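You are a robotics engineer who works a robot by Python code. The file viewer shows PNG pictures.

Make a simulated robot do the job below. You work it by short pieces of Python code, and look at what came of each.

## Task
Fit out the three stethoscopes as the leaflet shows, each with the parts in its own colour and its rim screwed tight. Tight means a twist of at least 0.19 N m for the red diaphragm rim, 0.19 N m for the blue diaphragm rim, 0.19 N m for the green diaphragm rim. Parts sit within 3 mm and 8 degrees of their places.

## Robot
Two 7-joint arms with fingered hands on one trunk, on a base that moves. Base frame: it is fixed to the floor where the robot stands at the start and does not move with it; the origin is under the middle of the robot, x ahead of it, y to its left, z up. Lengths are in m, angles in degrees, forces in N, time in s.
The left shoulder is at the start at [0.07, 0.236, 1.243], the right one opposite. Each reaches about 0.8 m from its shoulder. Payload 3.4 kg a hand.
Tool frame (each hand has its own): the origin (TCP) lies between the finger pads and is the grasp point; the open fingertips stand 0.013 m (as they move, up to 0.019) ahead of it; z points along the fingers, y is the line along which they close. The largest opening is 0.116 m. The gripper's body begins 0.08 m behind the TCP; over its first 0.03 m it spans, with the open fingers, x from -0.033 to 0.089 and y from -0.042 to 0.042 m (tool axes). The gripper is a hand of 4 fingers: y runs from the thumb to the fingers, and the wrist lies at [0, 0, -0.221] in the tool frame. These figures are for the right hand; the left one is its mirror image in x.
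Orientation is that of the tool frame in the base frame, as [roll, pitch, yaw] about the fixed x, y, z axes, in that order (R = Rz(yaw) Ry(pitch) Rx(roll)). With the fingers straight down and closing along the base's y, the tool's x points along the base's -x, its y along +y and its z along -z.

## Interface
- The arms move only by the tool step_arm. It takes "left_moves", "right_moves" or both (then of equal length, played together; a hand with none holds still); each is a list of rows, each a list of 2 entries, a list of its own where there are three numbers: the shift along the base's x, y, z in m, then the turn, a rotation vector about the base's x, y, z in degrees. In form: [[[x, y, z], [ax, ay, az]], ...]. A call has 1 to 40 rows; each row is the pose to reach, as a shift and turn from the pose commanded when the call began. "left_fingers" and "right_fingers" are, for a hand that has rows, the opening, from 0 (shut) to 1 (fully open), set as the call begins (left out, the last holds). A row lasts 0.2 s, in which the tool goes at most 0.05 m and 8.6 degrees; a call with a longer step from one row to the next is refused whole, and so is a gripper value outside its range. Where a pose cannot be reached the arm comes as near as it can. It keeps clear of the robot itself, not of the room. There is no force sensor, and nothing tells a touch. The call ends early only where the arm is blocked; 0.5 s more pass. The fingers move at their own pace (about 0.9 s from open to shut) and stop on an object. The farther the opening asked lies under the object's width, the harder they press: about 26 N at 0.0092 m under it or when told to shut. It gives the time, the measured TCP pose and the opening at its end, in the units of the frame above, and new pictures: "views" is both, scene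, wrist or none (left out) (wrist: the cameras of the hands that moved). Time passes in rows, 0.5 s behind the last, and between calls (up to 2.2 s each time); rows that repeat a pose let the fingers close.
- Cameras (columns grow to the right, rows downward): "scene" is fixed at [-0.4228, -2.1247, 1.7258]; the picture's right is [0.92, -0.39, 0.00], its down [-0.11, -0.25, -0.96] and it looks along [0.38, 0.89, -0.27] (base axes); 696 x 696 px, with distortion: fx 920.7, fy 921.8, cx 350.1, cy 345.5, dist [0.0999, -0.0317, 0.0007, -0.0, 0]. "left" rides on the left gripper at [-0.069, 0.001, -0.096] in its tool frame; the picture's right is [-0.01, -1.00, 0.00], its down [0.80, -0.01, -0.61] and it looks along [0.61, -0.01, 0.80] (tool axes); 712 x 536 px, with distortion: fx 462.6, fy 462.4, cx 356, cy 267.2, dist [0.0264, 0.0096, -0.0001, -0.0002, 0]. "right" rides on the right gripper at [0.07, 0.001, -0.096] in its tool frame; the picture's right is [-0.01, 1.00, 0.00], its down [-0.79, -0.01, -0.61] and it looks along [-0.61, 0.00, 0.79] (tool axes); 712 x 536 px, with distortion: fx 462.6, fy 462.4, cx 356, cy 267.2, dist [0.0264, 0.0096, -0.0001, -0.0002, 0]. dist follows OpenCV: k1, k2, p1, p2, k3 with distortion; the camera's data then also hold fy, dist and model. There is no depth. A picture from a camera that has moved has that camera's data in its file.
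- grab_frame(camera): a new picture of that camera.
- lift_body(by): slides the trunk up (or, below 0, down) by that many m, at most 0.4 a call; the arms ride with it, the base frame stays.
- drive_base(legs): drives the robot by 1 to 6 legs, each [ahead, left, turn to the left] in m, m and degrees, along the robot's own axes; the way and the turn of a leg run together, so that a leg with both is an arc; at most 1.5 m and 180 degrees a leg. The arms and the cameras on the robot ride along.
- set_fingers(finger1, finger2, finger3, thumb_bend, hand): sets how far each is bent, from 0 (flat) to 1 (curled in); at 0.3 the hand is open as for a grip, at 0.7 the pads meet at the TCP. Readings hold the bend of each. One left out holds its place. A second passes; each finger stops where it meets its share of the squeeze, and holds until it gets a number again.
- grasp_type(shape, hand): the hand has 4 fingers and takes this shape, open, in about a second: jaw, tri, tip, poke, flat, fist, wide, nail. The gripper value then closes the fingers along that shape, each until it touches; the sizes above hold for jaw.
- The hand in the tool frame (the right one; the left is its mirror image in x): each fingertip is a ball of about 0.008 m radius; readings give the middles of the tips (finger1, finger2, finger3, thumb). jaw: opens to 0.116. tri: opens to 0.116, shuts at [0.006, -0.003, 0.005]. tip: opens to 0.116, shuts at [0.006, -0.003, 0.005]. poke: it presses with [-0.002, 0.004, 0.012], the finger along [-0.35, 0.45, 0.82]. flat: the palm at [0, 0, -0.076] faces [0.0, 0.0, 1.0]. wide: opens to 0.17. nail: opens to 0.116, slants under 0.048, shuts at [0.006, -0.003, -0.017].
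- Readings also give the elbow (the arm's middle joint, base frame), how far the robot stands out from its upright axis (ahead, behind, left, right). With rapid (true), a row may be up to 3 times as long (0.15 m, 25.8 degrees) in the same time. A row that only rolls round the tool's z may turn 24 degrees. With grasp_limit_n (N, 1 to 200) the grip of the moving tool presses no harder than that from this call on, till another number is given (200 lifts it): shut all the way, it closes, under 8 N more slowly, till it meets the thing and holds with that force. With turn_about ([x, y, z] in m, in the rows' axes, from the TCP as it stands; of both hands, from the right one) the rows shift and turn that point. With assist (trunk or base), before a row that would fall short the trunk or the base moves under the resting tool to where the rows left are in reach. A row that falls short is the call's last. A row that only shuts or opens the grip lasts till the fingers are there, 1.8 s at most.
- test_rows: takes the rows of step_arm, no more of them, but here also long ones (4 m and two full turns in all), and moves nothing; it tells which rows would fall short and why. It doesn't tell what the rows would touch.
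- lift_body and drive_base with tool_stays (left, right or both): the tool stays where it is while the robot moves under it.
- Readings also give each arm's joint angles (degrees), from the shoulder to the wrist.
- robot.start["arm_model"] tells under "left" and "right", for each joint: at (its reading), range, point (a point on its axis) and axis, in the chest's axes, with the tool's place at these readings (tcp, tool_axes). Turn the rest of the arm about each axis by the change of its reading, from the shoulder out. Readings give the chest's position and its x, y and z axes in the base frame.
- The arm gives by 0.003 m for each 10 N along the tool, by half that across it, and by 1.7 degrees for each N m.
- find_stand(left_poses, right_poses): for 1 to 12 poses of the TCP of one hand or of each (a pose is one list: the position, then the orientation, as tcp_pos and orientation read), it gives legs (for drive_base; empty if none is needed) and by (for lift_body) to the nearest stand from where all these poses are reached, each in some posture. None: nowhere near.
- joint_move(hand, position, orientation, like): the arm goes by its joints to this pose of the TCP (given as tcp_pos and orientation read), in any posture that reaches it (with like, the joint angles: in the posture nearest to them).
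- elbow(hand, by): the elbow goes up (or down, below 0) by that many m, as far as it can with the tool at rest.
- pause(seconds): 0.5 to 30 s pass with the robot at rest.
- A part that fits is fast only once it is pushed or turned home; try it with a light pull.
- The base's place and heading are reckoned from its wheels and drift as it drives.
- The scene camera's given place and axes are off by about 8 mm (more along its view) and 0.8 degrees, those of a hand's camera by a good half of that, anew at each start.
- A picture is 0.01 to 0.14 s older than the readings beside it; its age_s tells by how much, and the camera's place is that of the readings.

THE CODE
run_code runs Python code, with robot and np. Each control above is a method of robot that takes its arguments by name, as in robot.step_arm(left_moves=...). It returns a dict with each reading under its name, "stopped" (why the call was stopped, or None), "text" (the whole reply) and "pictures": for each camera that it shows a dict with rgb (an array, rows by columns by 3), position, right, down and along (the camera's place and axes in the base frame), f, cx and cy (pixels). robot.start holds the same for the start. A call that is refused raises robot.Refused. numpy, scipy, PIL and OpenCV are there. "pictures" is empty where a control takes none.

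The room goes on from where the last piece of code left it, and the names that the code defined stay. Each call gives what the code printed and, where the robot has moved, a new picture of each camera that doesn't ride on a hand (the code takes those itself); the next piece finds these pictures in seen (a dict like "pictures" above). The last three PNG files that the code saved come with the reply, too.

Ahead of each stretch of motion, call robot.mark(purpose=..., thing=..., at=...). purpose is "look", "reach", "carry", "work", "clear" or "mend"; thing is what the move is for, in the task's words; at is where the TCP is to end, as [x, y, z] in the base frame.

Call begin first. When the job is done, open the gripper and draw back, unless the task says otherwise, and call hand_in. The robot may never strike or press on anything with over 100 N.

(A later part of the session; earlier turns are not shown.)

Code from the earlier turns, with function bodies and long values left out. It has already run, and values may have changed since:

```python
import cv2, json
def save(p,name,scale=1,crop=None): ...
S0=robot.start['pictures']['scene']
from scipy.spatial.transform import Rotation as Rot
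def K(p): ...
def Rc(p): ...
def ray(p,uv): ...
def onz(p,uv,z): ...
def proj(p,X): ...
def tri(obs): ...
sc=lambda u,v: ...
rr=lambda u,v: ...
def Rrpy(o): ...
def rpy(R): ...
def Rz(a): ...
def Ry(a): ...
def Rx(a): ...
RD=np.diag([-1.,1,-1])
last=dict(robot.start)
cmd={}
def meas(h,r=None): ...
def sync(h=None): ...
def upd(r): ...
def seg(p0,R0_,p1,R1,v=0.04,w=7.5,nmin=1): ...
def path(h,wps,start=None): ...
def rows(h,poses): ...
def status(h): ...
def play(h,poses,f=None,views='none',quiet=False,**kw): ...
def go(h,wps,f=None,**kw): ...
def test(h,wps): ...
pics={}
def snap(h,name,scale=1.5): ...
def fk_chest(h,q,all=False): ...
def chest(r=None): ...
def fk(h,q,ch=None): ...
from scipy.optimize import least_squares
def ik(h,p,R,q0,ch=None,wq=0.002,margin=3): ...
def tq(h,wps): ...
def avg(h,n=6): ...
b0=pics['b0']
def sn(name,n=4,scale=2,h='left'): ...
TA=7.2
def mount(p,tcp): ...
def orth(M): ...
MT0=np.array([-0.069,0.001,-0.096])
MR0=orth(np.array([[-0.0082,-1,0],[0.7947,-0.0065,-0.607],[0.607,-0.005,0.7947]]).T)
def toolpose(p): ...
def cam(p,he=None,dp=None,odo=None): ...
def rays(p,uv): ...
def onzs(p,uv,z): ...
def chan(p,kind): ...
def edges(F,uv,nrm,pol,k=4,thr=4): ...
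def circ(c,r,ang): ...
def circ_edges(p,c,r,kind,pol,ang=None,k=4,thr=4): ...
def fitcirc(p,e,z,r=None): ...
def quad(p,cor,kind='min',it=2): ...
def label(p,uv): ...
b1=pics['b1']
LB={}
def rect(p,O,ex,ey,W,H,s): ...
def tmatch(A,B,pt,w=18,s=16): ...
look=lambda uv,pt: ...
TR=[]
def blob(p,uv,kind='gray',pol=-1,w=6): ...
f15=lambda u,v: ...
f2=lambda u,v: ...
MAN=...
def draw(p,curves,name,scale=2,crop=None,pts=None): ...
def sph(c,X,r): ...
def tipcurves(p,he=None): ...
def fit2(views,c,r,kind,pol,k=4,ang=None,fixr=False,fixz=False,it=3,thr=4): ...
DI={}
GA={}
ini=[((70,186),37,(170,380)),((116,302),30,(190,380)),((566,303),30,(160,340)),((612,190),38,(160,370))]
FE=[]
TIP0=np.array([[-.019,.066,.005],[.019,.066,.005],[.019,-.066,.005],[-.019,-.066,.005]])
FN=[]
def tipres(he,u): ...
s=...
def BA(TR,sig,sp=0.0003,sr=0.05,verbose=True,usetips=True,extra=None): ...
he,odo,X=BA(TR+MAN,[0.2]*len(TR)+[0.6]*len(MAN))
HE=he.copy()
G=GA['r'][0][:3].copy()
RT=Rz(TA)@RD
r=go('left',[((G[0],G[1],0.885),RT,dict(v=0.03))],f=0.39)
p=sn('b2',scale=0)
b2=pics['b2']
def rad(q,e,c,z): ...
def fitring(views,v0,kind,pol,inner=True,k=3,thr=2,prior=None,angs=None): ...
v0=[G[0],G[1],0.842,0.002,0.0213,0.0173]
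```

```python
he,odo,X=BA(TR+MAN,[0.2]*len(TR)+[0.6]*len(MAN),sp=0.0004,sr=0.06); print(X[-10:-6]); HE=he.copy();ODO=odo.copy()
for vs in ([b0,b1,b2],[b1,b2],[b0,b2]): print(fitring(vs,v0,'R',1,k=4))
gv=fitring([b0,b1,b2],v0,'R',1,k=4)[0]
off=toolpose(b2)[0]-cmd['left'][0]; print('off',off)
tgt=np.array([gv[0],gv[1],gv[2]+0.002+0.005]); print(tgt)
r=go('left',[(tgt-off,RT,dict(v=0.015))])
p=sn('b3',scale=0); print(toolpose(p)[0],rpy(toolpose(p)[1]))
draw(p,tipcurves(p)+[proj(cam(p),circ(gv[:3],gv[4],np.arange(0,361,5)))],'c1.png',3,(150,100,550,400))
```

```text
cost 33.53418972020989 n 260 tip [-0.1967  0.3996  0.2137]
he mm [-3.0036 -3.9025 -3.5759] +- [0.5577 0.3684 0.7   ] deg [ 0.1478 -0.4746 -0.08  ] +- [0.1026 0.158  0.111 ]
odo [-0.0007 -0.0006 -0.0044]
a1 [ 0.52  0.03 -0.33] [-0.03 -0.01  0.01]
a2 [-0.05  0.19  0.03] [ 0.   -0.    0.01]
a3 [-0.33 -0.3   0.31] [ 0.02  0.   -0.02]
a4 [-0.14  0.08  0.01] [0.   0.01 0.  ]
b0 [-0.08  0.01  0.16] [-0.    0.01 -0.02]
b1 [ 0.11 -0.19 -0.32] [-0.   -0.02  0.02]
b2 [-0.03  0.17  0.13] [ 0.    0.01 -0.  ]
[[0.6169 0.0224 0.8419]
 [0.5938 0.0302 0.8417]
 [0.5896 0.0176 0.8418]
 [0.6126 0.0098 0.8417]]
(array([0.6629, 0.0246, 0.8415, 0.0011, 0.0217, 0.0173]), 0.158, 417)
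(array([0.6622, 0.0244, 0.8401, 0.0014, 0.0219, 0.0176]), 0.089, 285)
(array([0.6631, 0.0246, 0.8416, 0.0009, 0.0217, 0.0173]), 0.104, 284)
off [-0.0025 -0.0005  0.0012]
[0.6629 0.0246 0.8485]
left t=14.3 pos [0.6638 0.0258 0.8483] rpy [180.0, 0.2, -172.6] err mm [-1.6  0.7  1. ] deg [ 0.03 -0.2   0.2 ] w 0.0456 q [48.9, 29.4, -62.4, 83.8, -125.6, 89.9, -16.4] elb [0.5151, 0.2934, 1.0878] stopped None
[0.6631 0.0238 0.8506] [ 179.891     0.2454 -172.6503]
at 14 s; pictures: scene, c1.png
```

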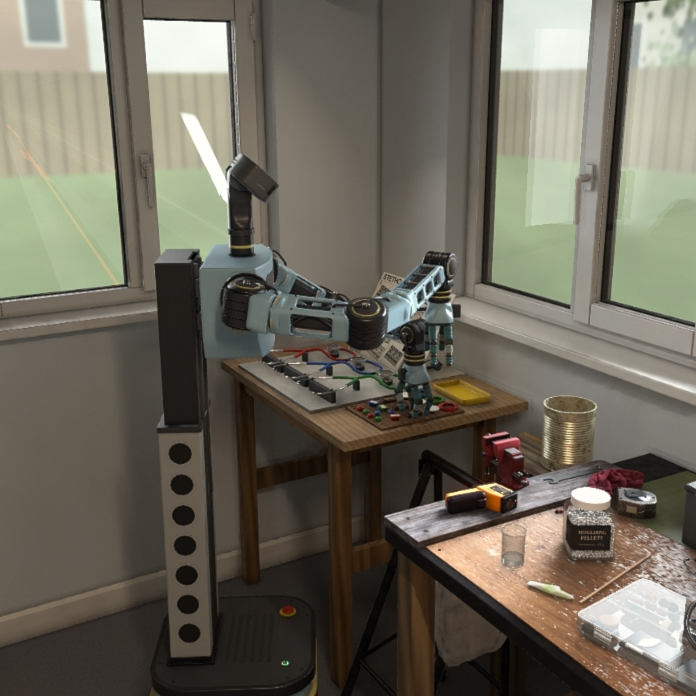

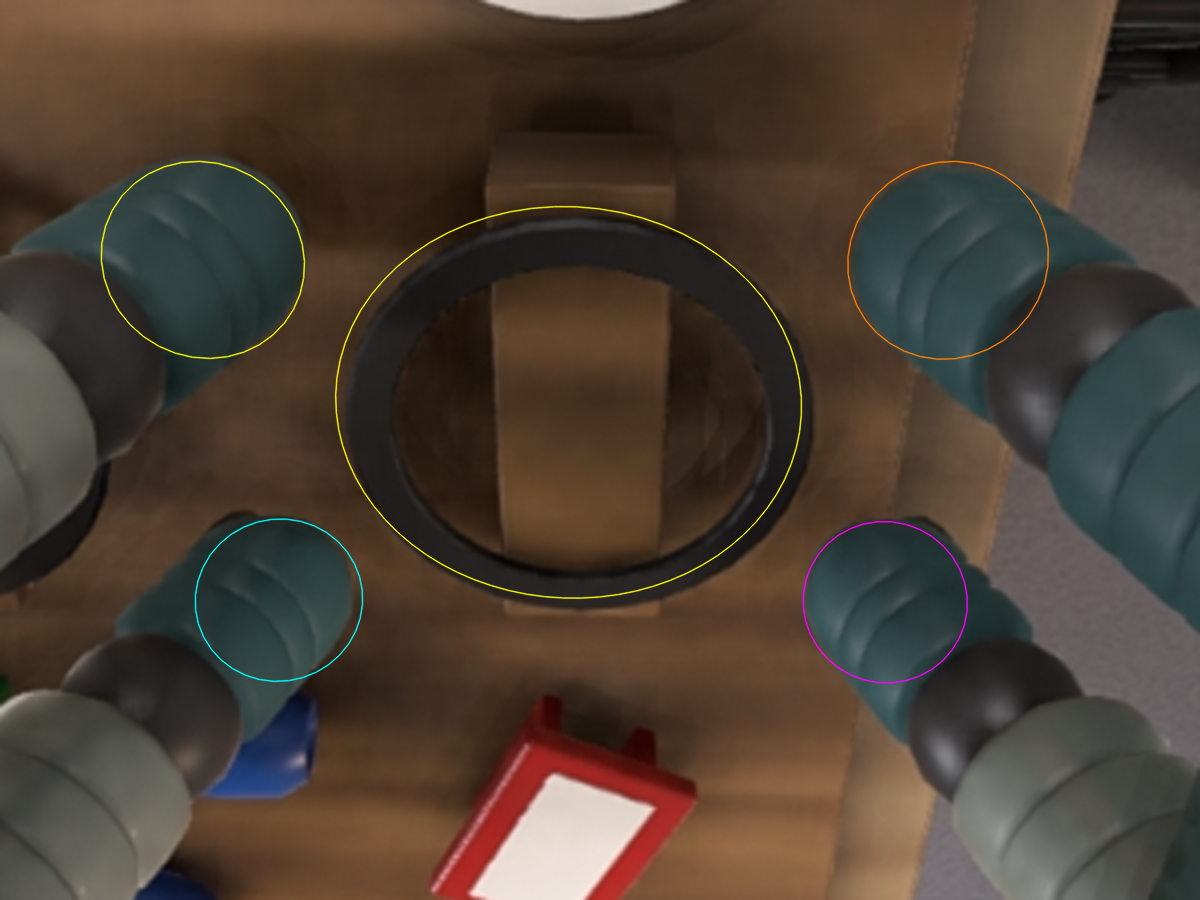

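```python
def withpose(p,P,R):
    q=dict(p); q['position']=np.array(P)+R@MT0; q['right'],q['down'],q['along']=(R@MR0).T; return q
def sn(name,n=3,scale=0,h='left'):
    p=avg(h,n); p['tcp']=meas(h); p['tips']=np.array(last[h+'_fingertips']); p['read']=toolpose(p); p['cmd']=cmd[h]; p['q']=last[h+'_joint angles']
    p=withpose(p,*cmd[h]); pics[name]=p
    if scale: save(p,name+'.png',scale)
    return p
b3=pics['b3']
b2c=withpose(b2,np.array([G[0],G[1],0.885]),RT); b3c=withpose(b3,*cmd['left'])
b1c=withpose(b1,np.array((0.69,0.075,0.965)),Rz(TA)@Ry(-12)@RD)
pr=[0,0,0,1e4,1e6,1e6]
v0=[0.665,0.025,0.840,0.0013,0.0217,0.0173]
for vs in ([b1c],[b2c],[b3c]): print(fitring(vs,v0,'R',1,k=7,prior=pr))
v0=fitring([b3c],v0,'R',1,k=7,prior=pr)[0]
for vs in ([b2c,b3c],[b1c,b2c,b3c]): print(fitring(vs,v0,'R',1,k=5))
print(cmd['left'][0])
```

```text
(array([0.6664, 0.0248, 0.8389, 0.0013, 0.0217, 0.0173]), 0.089, 143)
(array([0.6656, 0.0249, 0.8408, 0.0013, 0.0217, 0.0173]), 0.095, 148)
(array([0.665 , 0.0248, 0.8398, 0.0011, 0.0217, 0.0173]), 0.067, 142)
(array([0.6651, 0.0248, 0.84  , 0.0014, 0.0216, 0.0175]), 0.078, 288)
(array([0.6668, 0.025 , 0.8425, 0.0012, 0.0211, 0.017 ]), 0.202, 414)
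[0.6654 0.0251 0.8473]
at 14 s; pictures: none, as the robot has not moved
```

```python
P=cmd['left'][0]
r=play('left',[(P,RT)],f=0.0,grasp_limit_n=6)
print(r['left_fingertips'],r['left_bend'])
p=sn('b4'); print(fitring([p],v0,'R',1,k=5,prior=pr))
draw(p,tipcurves(p),'c1.png',3,(150,100,550,400))
```

```text
left t=15.9 pos [0.6629 0.0255 0.8509] rpy [-179.9, 0.3, -172.6] err mm [-2.5  0.4  3.6] deg [-0.06 -0.31  0.2 ] w 0.0195 q [49.0, 29.4, -62.3, 83.9, -125.5, 90.2, -16.3] elb [0.5151, 0.2934, 1.0878] stopped None
[[-0.0188, 0.0142, 0.0025], [0.0192, 0.0139, 0.0031], [0.0189, -0.0153, 0.0028], [-0.0191, -0.0147, 0.0041]] [0.66, 0.66, 0.66, 0.63]
(array([0.6649, 0.0246, 0.8372, 0.0011, 0.0217, 0.0173]), 0.364, 65)
at 16 s; pictures: scene, c1.png
```

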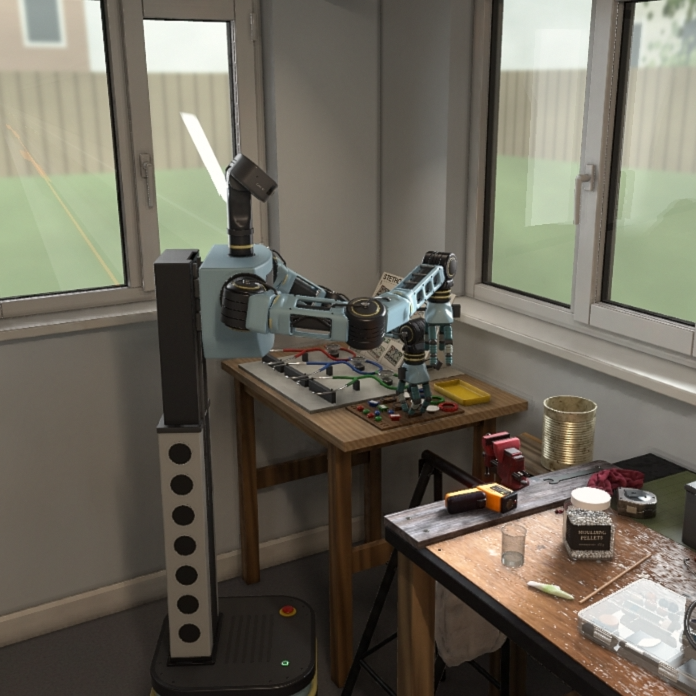

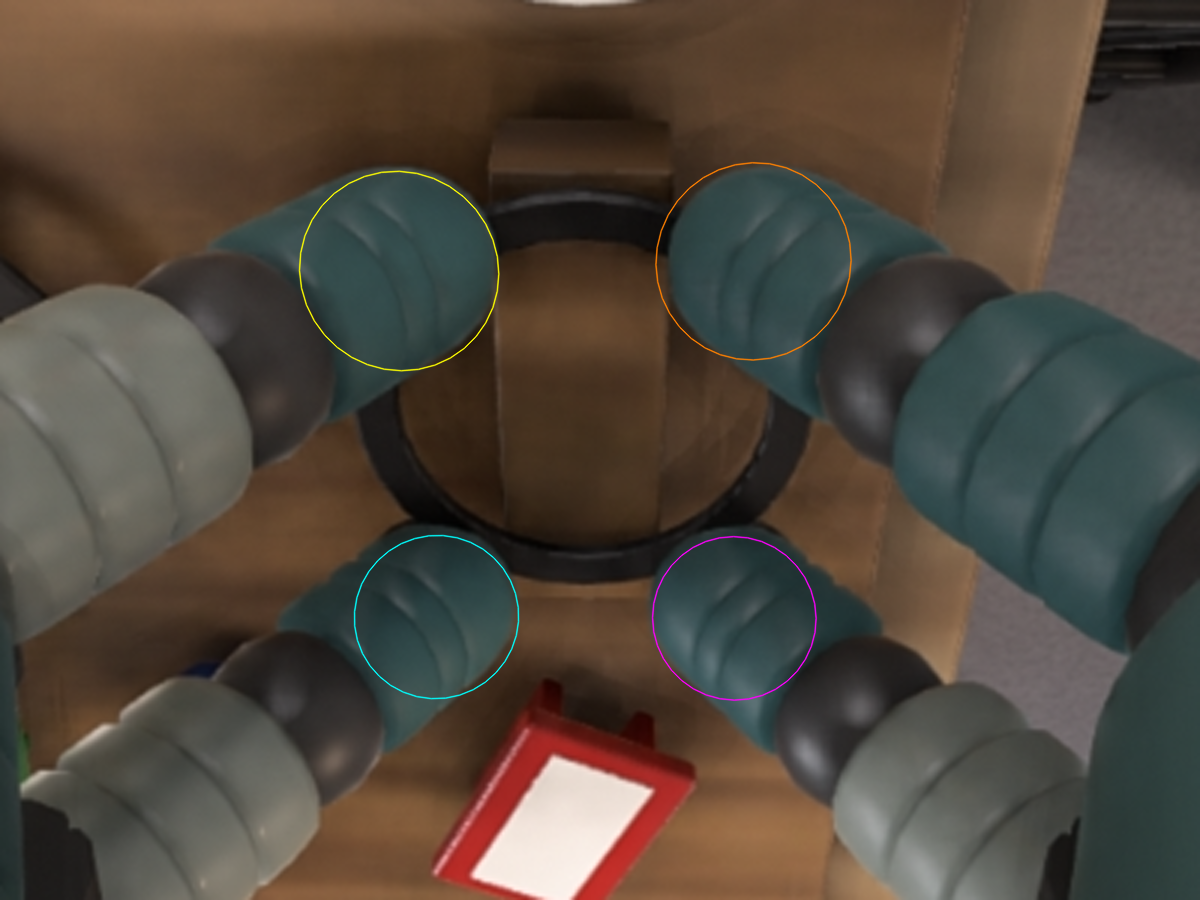

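```python
robot.mark(purpose='mend',thing='gasket for the red stethoscope',at=[0.646,0.023,0.847])
P=cmd['left'][0].copy()
r=play('left',[(P+[0,0,0.004],RT),(P+[-0.004,0,0.012],RT),(P+[-0.012,-0.0015,0.024],RT),(P+[-0.0188,-0.0024,0.032],RT)],f=0.45)
r=upd(robot.grasp_type(shape='tip',hand='left')); print(r['left_fingertips'],r['left_bend'],r['left_gripper_width'])
p=sn('b5'); draw(p,tipcurves(p),'c1.png',2)
```

```text
left t=17.4 pos [0.6435 0.0236 0.8797] rpy [180.0, 0.3, -172.6] err mm [-3.1  0.9  0.4] deg [ 0.04 -0.3   0.2 ] w 0.0522 q [49.4, 31.5, -61.5, 91.9, -124.1, 94.6, -11.7] elb [0.5172, 0.3035, 1.0936] stopped None
[[-0.0196, 0.0644, 0.0052], [0.0195, 0.065, 0.0044], [0.019, -0.0644, 0.0047], [-0.0191, -0.0652, 0.0053]] [0.31, 0.31, 0.31, 0.31] 0.114
at 18 s; pictures: scene, c1.png
```

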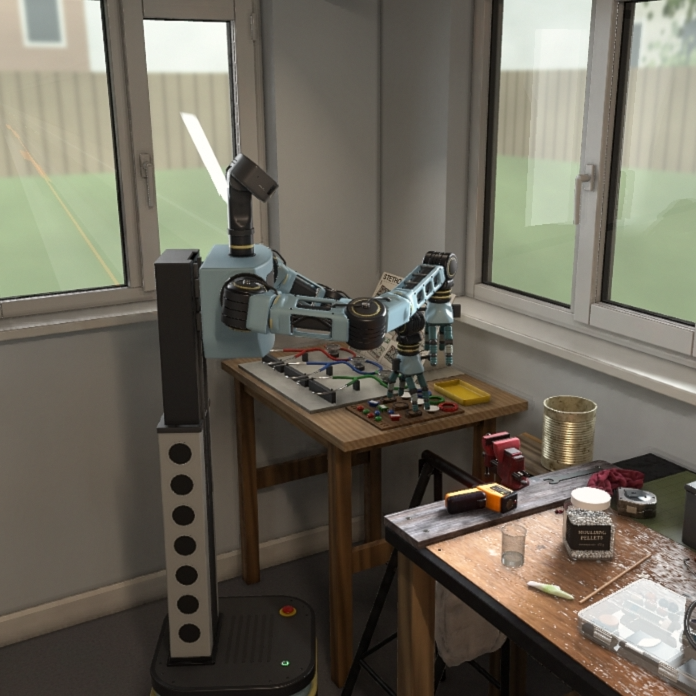

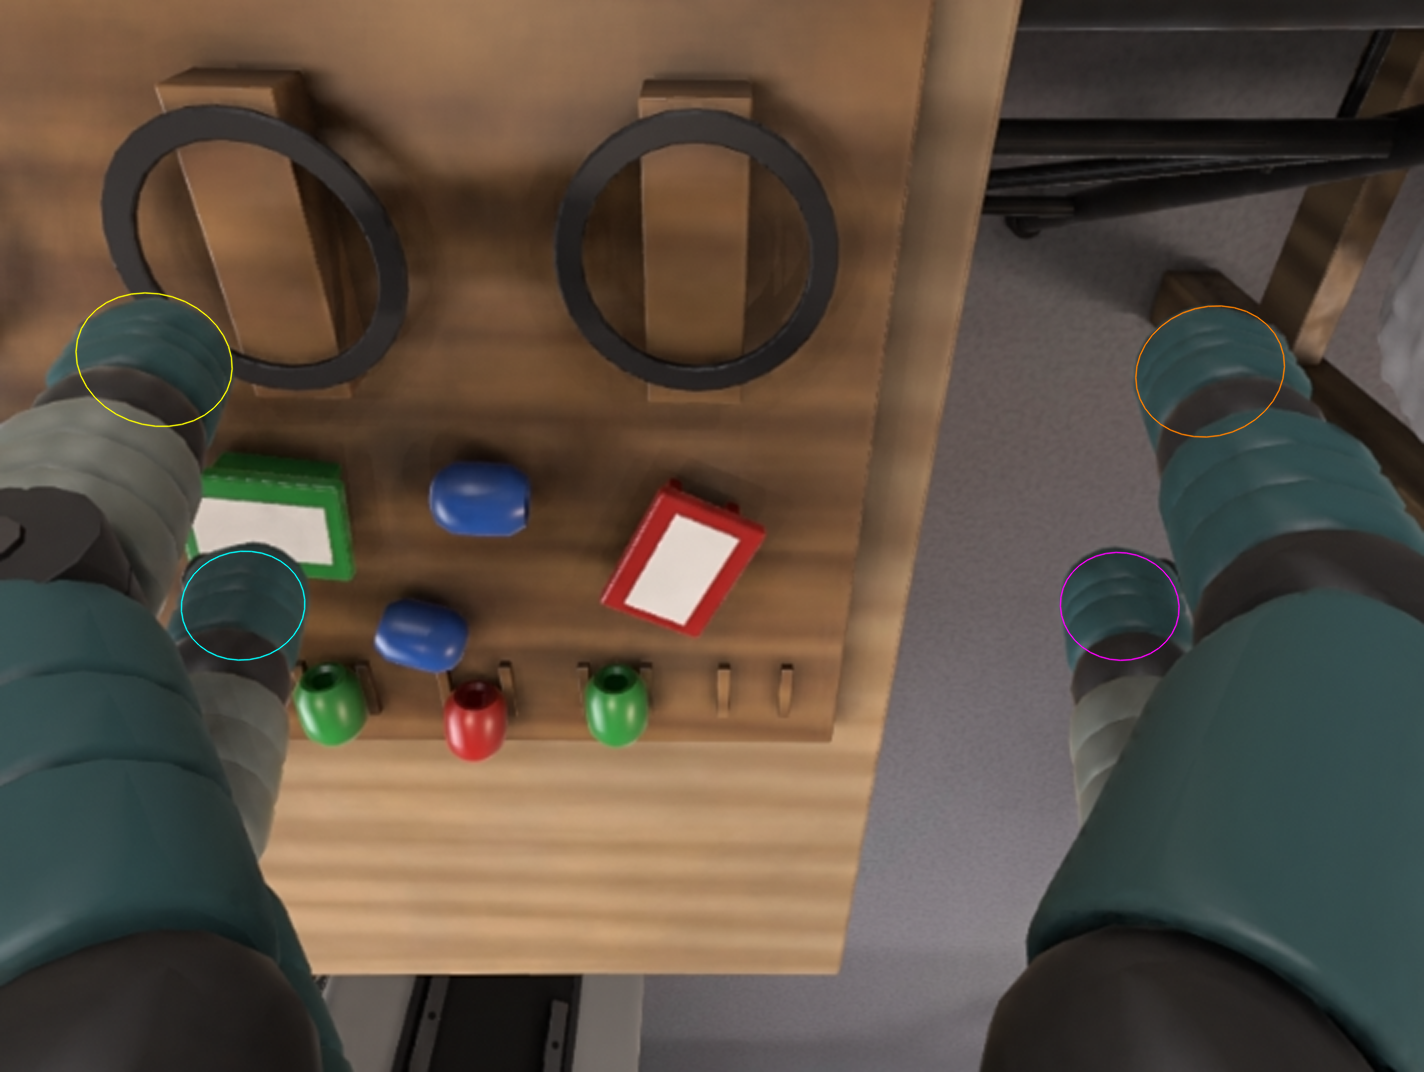

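```python
gv=fitring([pics['b5']],v0,'R',1,k=6,prior=pr);print(gv)
r=go('left',[(cmd['left'][0]+[0,0,-0.008],RT,dict(nmin=3))],f=0.46)
print(r['left_fingertips'],r['left_bend'],r['left_gripper_width'])
p=sn('b6'); draw(p,tipcurves(p),'c1.png',2)
```

```text
(array([0.6667, 0.024 , 0.8407, 0.0011, 0.0217, 0.0173]), 0.06, 142)
left t=20.4 pos [0.6438 0.0232 0.8719] rpy [180.0, 0.2, -172.6] err mm [-2.8  0.5  0.6] deg [ 0.03 -0.2   0.2 ] w 0.0536 q [49.0, 31.2, -61.9, 91.0, -124.5, 93.6, -12.1] elb [0.516, 0.3029, 1.0929] stopped None
[[-0.019, 0.0347, 0.005], [0.0194, 0.0351, 0.0053], [0.0191, -0.0352, 0.0055], [-0.0177, -0.0358, 0.0037]] [0.52, 0.52, 0.52, 0.51] 0.0536
at 20 s; pictures: scene, c1.png
```

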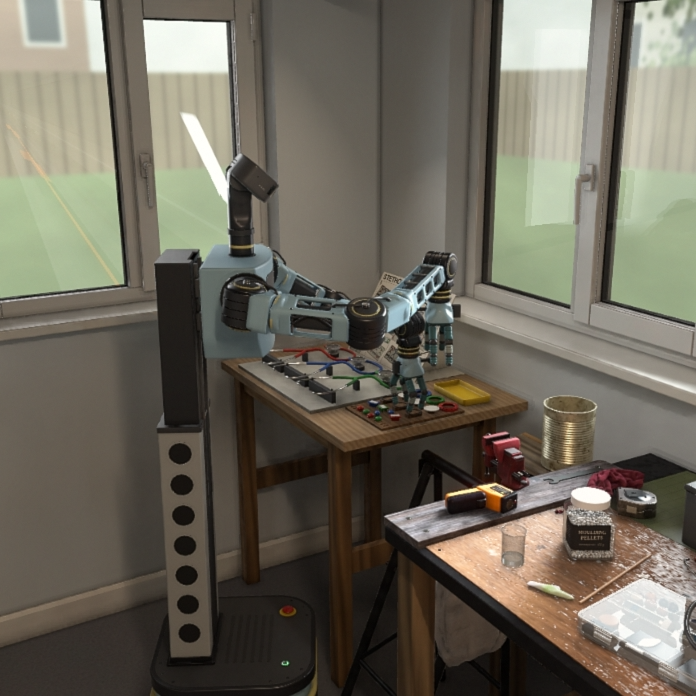

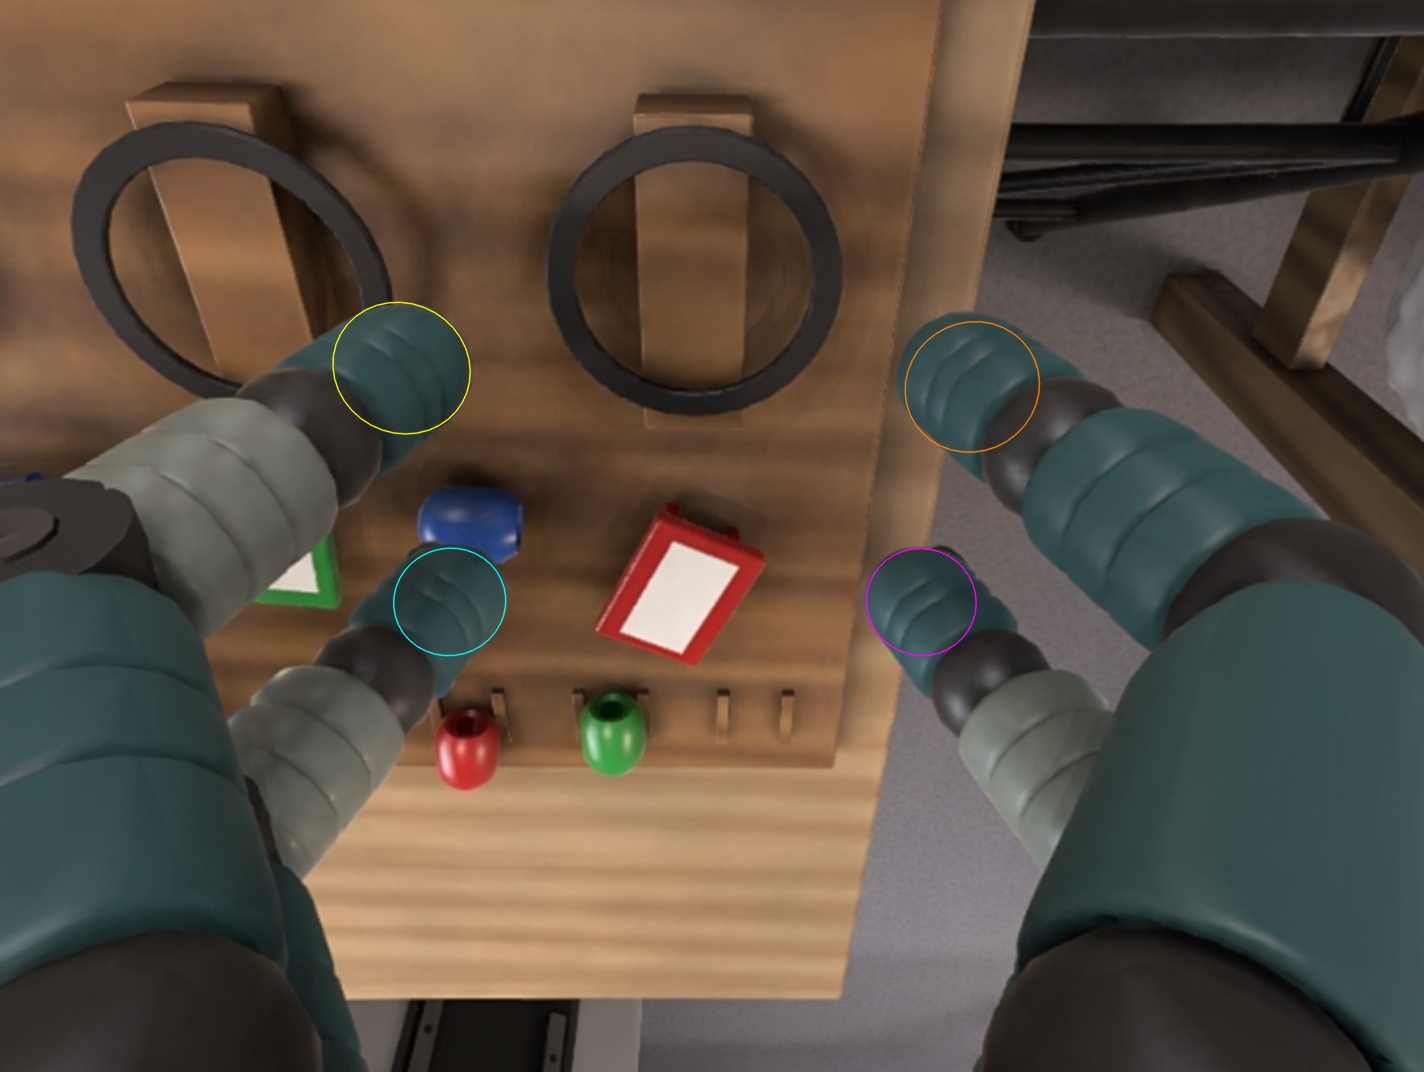

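```python
gv=fitring([pics['b6']],gv[0],'R',1,k=5,prior=pr);print(gv)
EX=Rz(TA)@[1,0,0];EY=Rz(TA)@[0,1,0];EZ=np.array([0,0,1.])
c=gv[0][:3].copy(); c[2]=0.8402
tgt=c+0.019*EX+(0.005+0.0015)*EZ
r=go('left',[(tgt+[0,0,0.016],RT,dict(v=0.022)),(tgt,RT,dict(v=0.009))])
p=sn('b7'); gv=fitring([p],gv[0],'R',1,k=5,prior=pr);print(gv, RT.T@(gv[0][:3]-cmd['left'][0]))
draw(p,tipcurves(p)+[proj(cam(p),circ(gv[0][:3],0.0217,np.arange(0,361,5)))],'c1.png',3,(150,100,550,400))
```

```text
(array([0.6663, 0.0242, 0.8405, 0.0011, 0.0217, 0.0173]), 0.078, 148)
left t=21.8 pos [0.6836 0.0268 0.8478] rpy [180.0, 0.2, -172.6] err mm [-1.6  0.2  1.1] deg [ 0.03 -0.2   0.2 ] w 0.0536 q [50.7, 28.4, -62.6, 78.7, -124.7, 88.6, -19.6] elb [0.5233, 0.2898, 1.0936] stopped None
(array([0.6666, 0.024 , 0.8407, 0.0011, 0.0217, 0.0173]), 0.06, 147) [ 0.0188 -0.0002  0.006 ]
at 22 s; pictures: scene, c1.png
```

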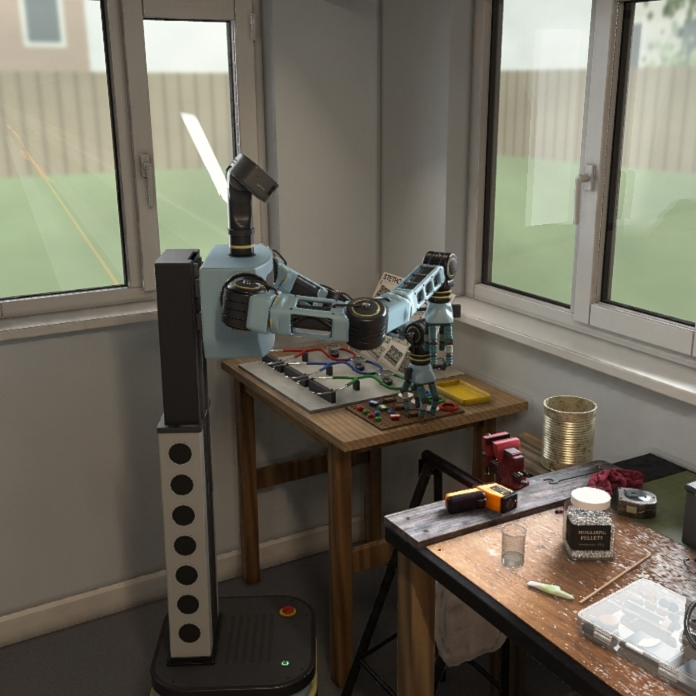

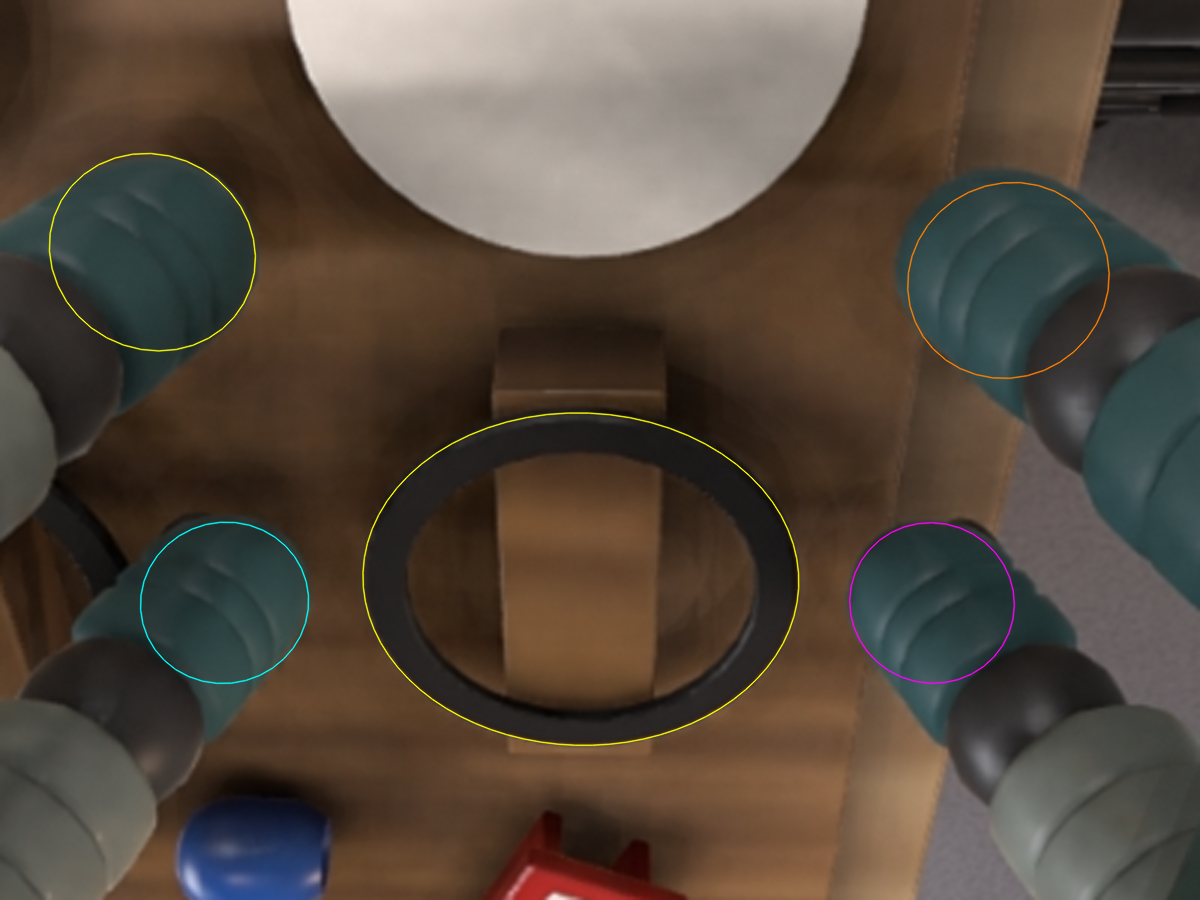

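```python
P=cmd['left'][0].copy()
r=play('left',[(P,RT)],f=0.345,grasp_limit_n=6)
print(r['left_fingertips'],r['left_bend'])
p=sn('b8'); g2=fitring([p],gv[0],'R',1,k=5,prior=pr);print(g2, RT.T@(g2[0][:3]-cmd['left'][0]))
im1=draw(p,tipcurves(p),None,3,(220,200,470,370))
robot.mark(purpose='carry',thing='gasket for the red stethoscope',at=[0.685,0.635,0.885])
r=go('left',[(P+[0,0,0.008],RT),(P+[0,0,0.03],RT,dict(v=0.012))])
print(r['left_fingertips'],r['left_bend'])
p=sn('b9'); v=g2[0].copy();v[2]+=0.03; g3=fitring([p],v,'R',1,k=5,prior=pr);print(g3, RT.T@(g3[0][:3]-cmd['left'][0]))
im2=draw(p,tipcurves(p),None,3,(220,200,470,370)); save(np.hstack([im1,im2]),'c1.png')
```

```text
left t=23.1 pos [0.6836 0.0271 0.8478] rpy [180.0, 0.2, -172.6] err mm [-1.6  0.5  1.1] deg [ 0.03 -0.2   0.2 ] w 0.0407 q [50.7, 28.4, -62.6, 78.8, -124.7, 88.6, -19.5] elb [0.5233, 0.2898, 1.0936] stopped None
[[-0.0194, 0.0279, 0.0035], [0.0191, 0.0295, 0.0048], [0.0187, -0.0288, 0.0053], [-0.0178, -0.0285, 0.0046]] [0.57, 0.56, 0.56, 0.56]
(array([0.6661, 0.0243, 0.8407, 0.001 , 0.0217, 0.0173]), 0.061, 143) [0.0193 0.0001 0.006 ]
left t=24.2 pos [0.6816 0.0263 0.877 ] rpy [-179.9, 0.3, -172.6] err mm [-3.6 -0.3  0.3] deg [-0.06 -0.31  0.2 ] w 0.0406 q [52.6, 29.6, -61.5, 82.4, -123.0, 92.3, -18.1] elb [0.5244, 0.2923, 1.1021] stopped None
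[[-0.0193, 0.0279, 0.0049], [0.0191, 0.0295, 0.0048], [0.0194, -0.0279, 0.0049], [-0.0178, -0.0285, 0.0046]] [0.56, 0.56, 0.56, 0.56]
(array([0.6658, 0.0241, 0.8698, 0.001 , 0.0217, 0.0173]), 0.073, 146) [ 0.0195 -0.0001  0.0069]
at 24 s; pictures: scene, c1.png
```

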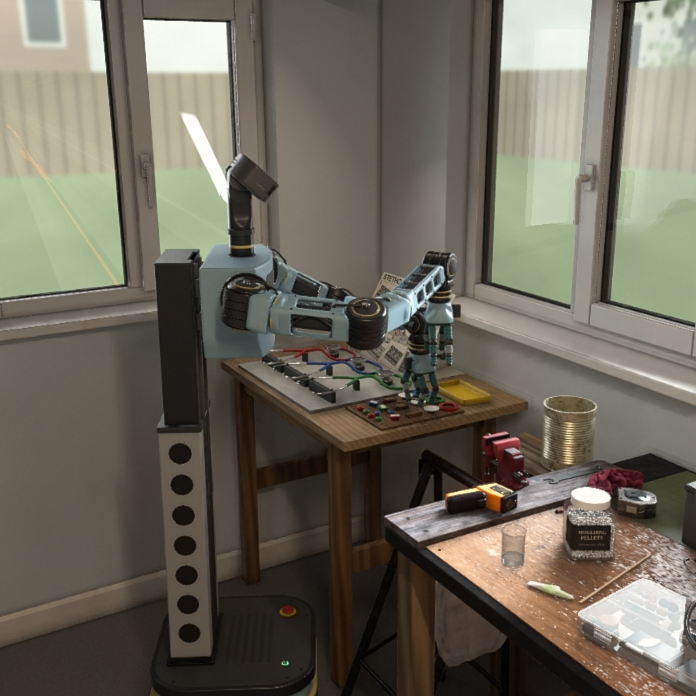

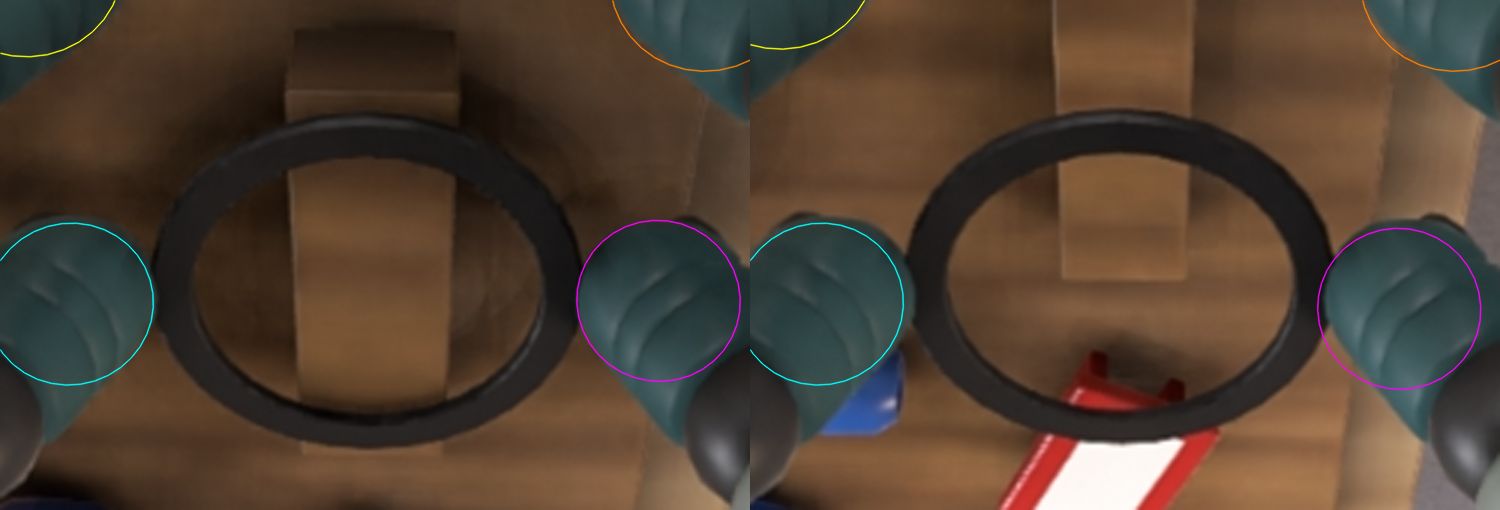

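```python
p=sn('b10'); g4=fitring([p],g3[0],'R',1,k=5,prior=pr);print(g4, RT.T@(g4[0][:3]-cmd['left'][0]))
draw(p,[],'c1.png',4,(220,200,470,370))
CR=np.array([0.6667+0.003,0.6334,0.868])
pa=np.array([CR[0]+0.019,CR[1]+0.002,0.925])
w=[(cmd['left'][0]+[0,0.02,0.04],RT),((0.69,0.3,0.94),RT),(pa,RT)]
print(tq('left',w))
```

```text
(array([0.6658, 0.024 , 0.8698, 0.001 , 0.0217, 0.0173]), 0.079, 146) [ 0.0195 -0.0002  0.0069]
every row is in reach
at 24 s; pictures: scene, c1.png
```

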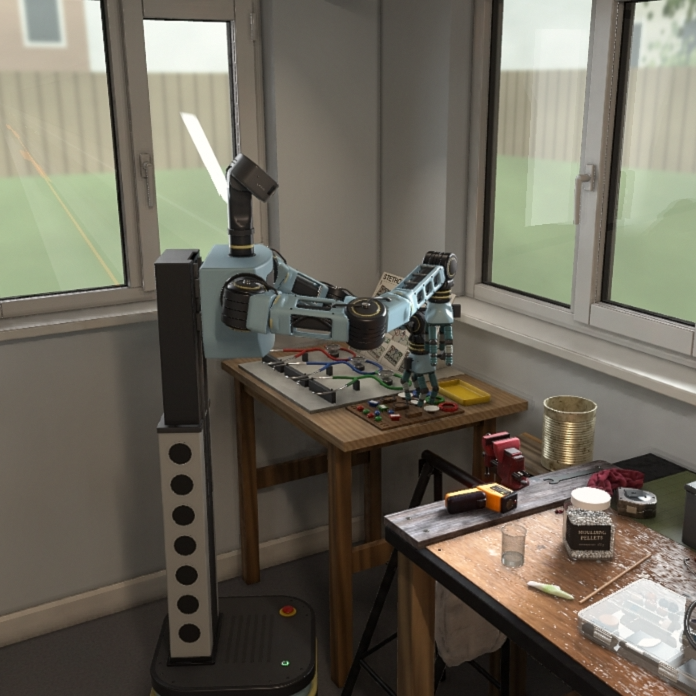

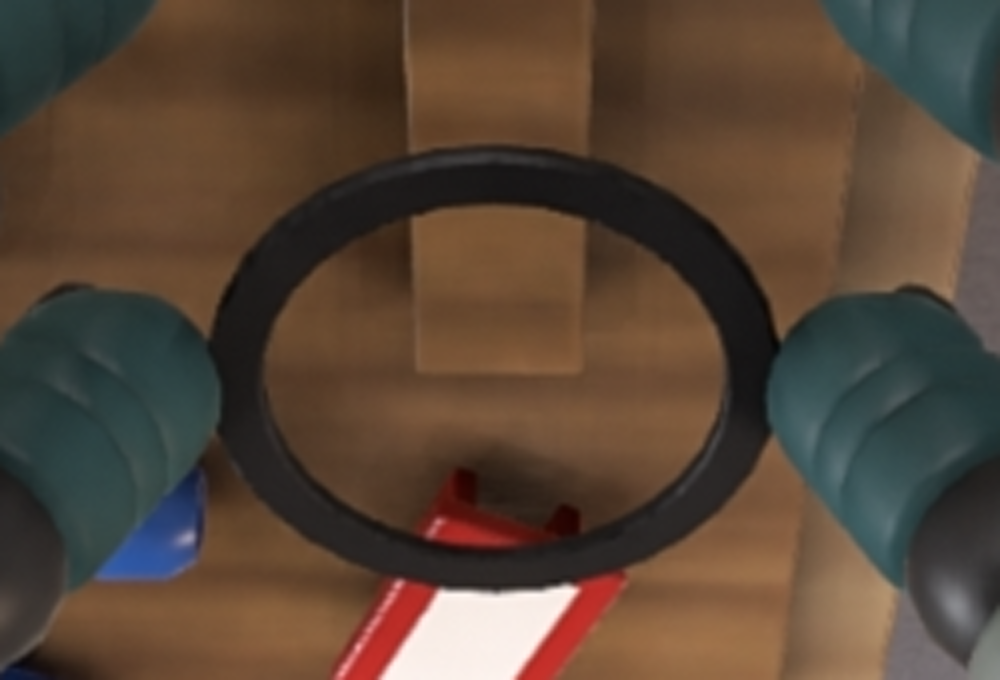

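```python
from scipy.spatial.transform import Slerp
def smooth(h,wps,vmax=0.046,wmax=8.0,blend=0.04,ease=True,start=None):
    p0,R0_=start or cmd[h]; P=[np.array(p0,float)];Rs=[R0_]
    for p,R in wps: P.append(np.array(p,float));Rs.append(Rs[-1] if R is None else R)
    # dense polyline
    D=[];DR=[]
    for i in range(len(P)-1):
        rv=Rot.from_matrix(Rs[i+1]@Rs[i].T).as_rotvec()
        n=max(2,int(max(np.linalg.norm(P[i+1]-P[i])/vmax,np.degrees(np.linalg.norm(rv))/wmax)*40))
        for t in np.arange(n)/n: D.append(P[i]+(P[i+1]-P[i])*t);DR.append(Rot.from_rotvec(rv*t).as_matrix()@Rs[i])
    D.append(P[-1]);DR.append(Rs[-1]);D=np.array(D)
    k=int(min(blend/vmax*40,len(D)/3))
    if k>1 and len(P)>2:
        E=np.vstack([2*D[0]-D[k:0:-1],D,2*D[-1]-D[-2:-k-2:-1]]); w=np.hanning(2*k+1);w/=w.sum()
        D=np.c_[[np.convolve(E[:,j],w,'valid') for j in range(3)]].T
    L=(len(D)-1)/40
    n=int(np.ceil(L+(1.0 if ease else 0))); n=max(n,2)
    sp=np.ones(n)
    if ease and n>2: sp[0]=0.55;sp[-1]=0.45
    s=np.cumsum(sp)/sp.sum()
    out=[(D[int(round(t*(len(D)-1)))],DR[int(round(t*(len(D)-1)))]) for t in s]; out[-1]=(P[-1],Rs[-1])
    return out
def tp(h,ps): return robot.test_rows(**{h+'_moves':rows(h,ps)})['text'].split('\n')[0][:260]
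def flow(h,wps,f=None,kw={},**k2):
    ps=smooth(h,wps,**kw); t=tp(h,ps[:40])
    if not t.startswith('every'): raise Exception(t)
    r=play(h,ps[:40],f,**k2)
    if len(ps)>40: r=play(h,ps[40:],None,**k2)
    return r
r=flow('left',[(cmd['left'][0]+[0,0.03,0.045],RT),((0.69,0.3,0.93),RT),(pa,RT)])
p=sn('r1',scale=2); v=g3[0].copy(); v[:3]=cmd['left'][0]+RT@[0.0195,0,0.0069]; g4=fitring([p],v,'gray',1,k=5,prior=pr);print(g4, RT.T@(g4[0][:3]-cmd['left'][0]))
```

```text
left t=28.7 pos [0.6884 0.6343 0.9246] rpy [-179.7, 0.1, -172.8] err mm [-0.3 -1.1 -0.4] deg [-0.29 -0.14 -0.  ] w 0.0402 q [30.2, 86.7, -48.1, 47.2, -79.6, 75.0, -104.1] elb [0.4228, 0.5016, 1.2228] stopped None
(array([0.6715, 0.6334, 0.9212, 0.001 , 0.0217, 0.0173]), 0.202, 32) [0.0173 0.0001 0.0038]
at 29 s; pictures: scene, r1.png
```

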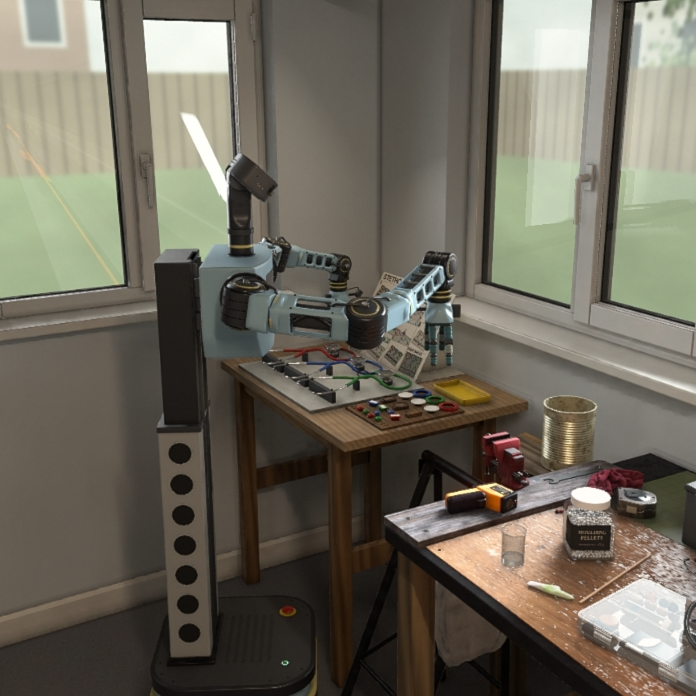

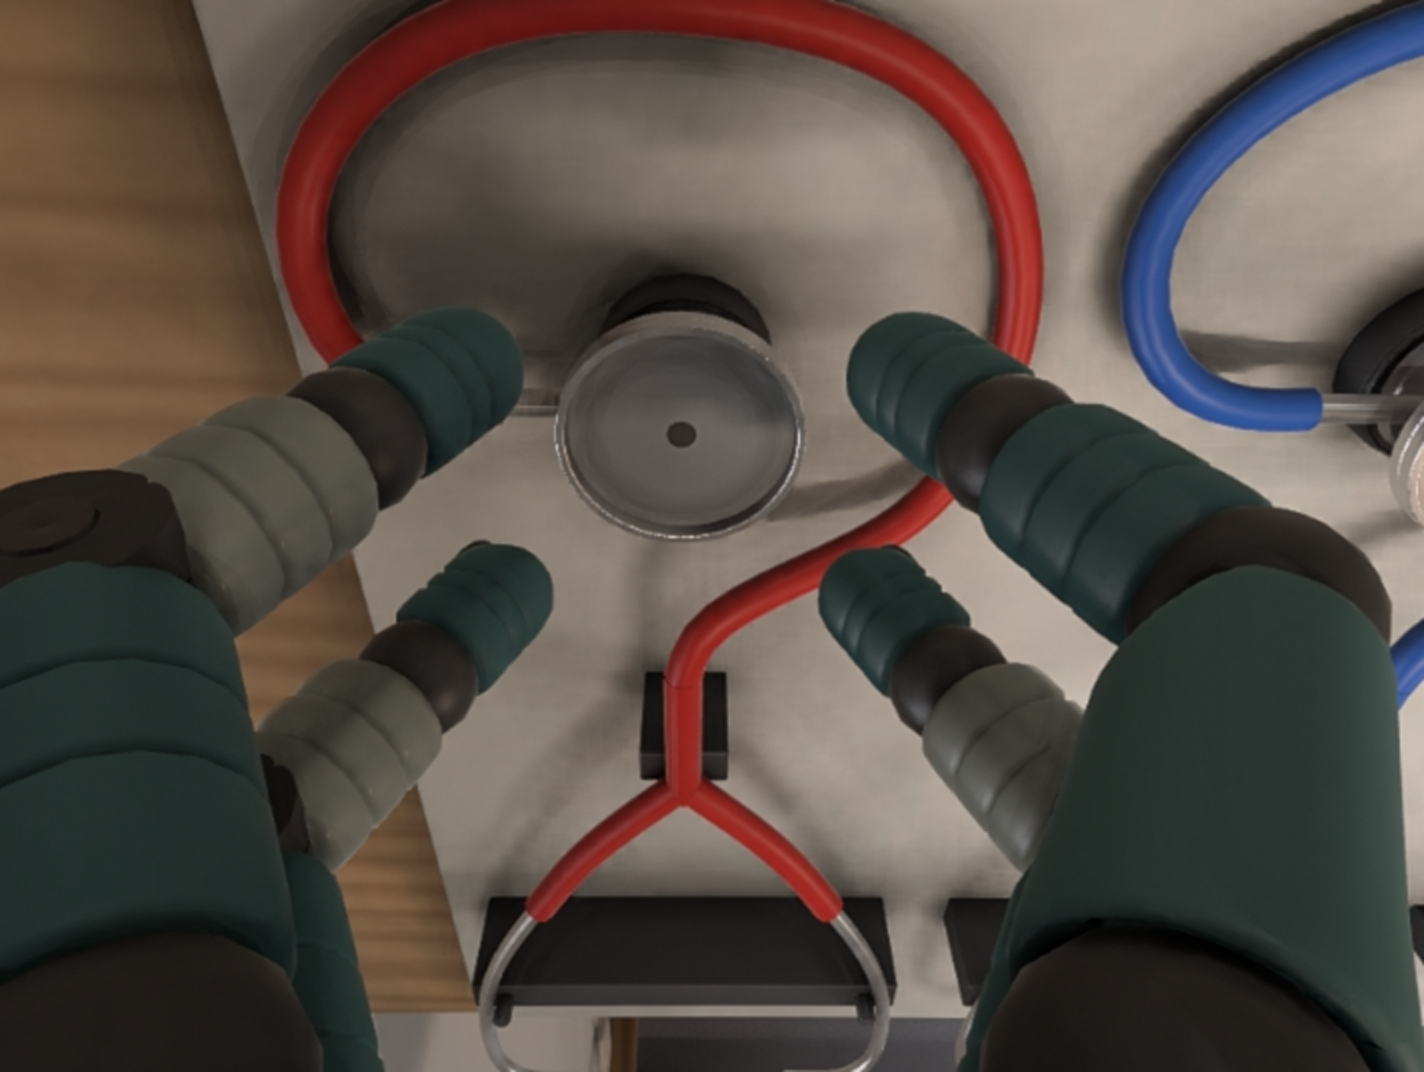

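```python
S1=avg('scene',10)
a=cv2.resize(S1['rgb'][330:440,240:500],None,fx=6,fy=6,interpolation=cv2.INTER_CUBIC)
b=cv2.resize(S0['rgb'][330:440,240:500],None,fx=6,fy=6,interpolation=cv2.INTER_CUBIC)
save(np.vstack([a,b]),'c1.png')
```

```text
at 29 s; pictures: c1.png
```

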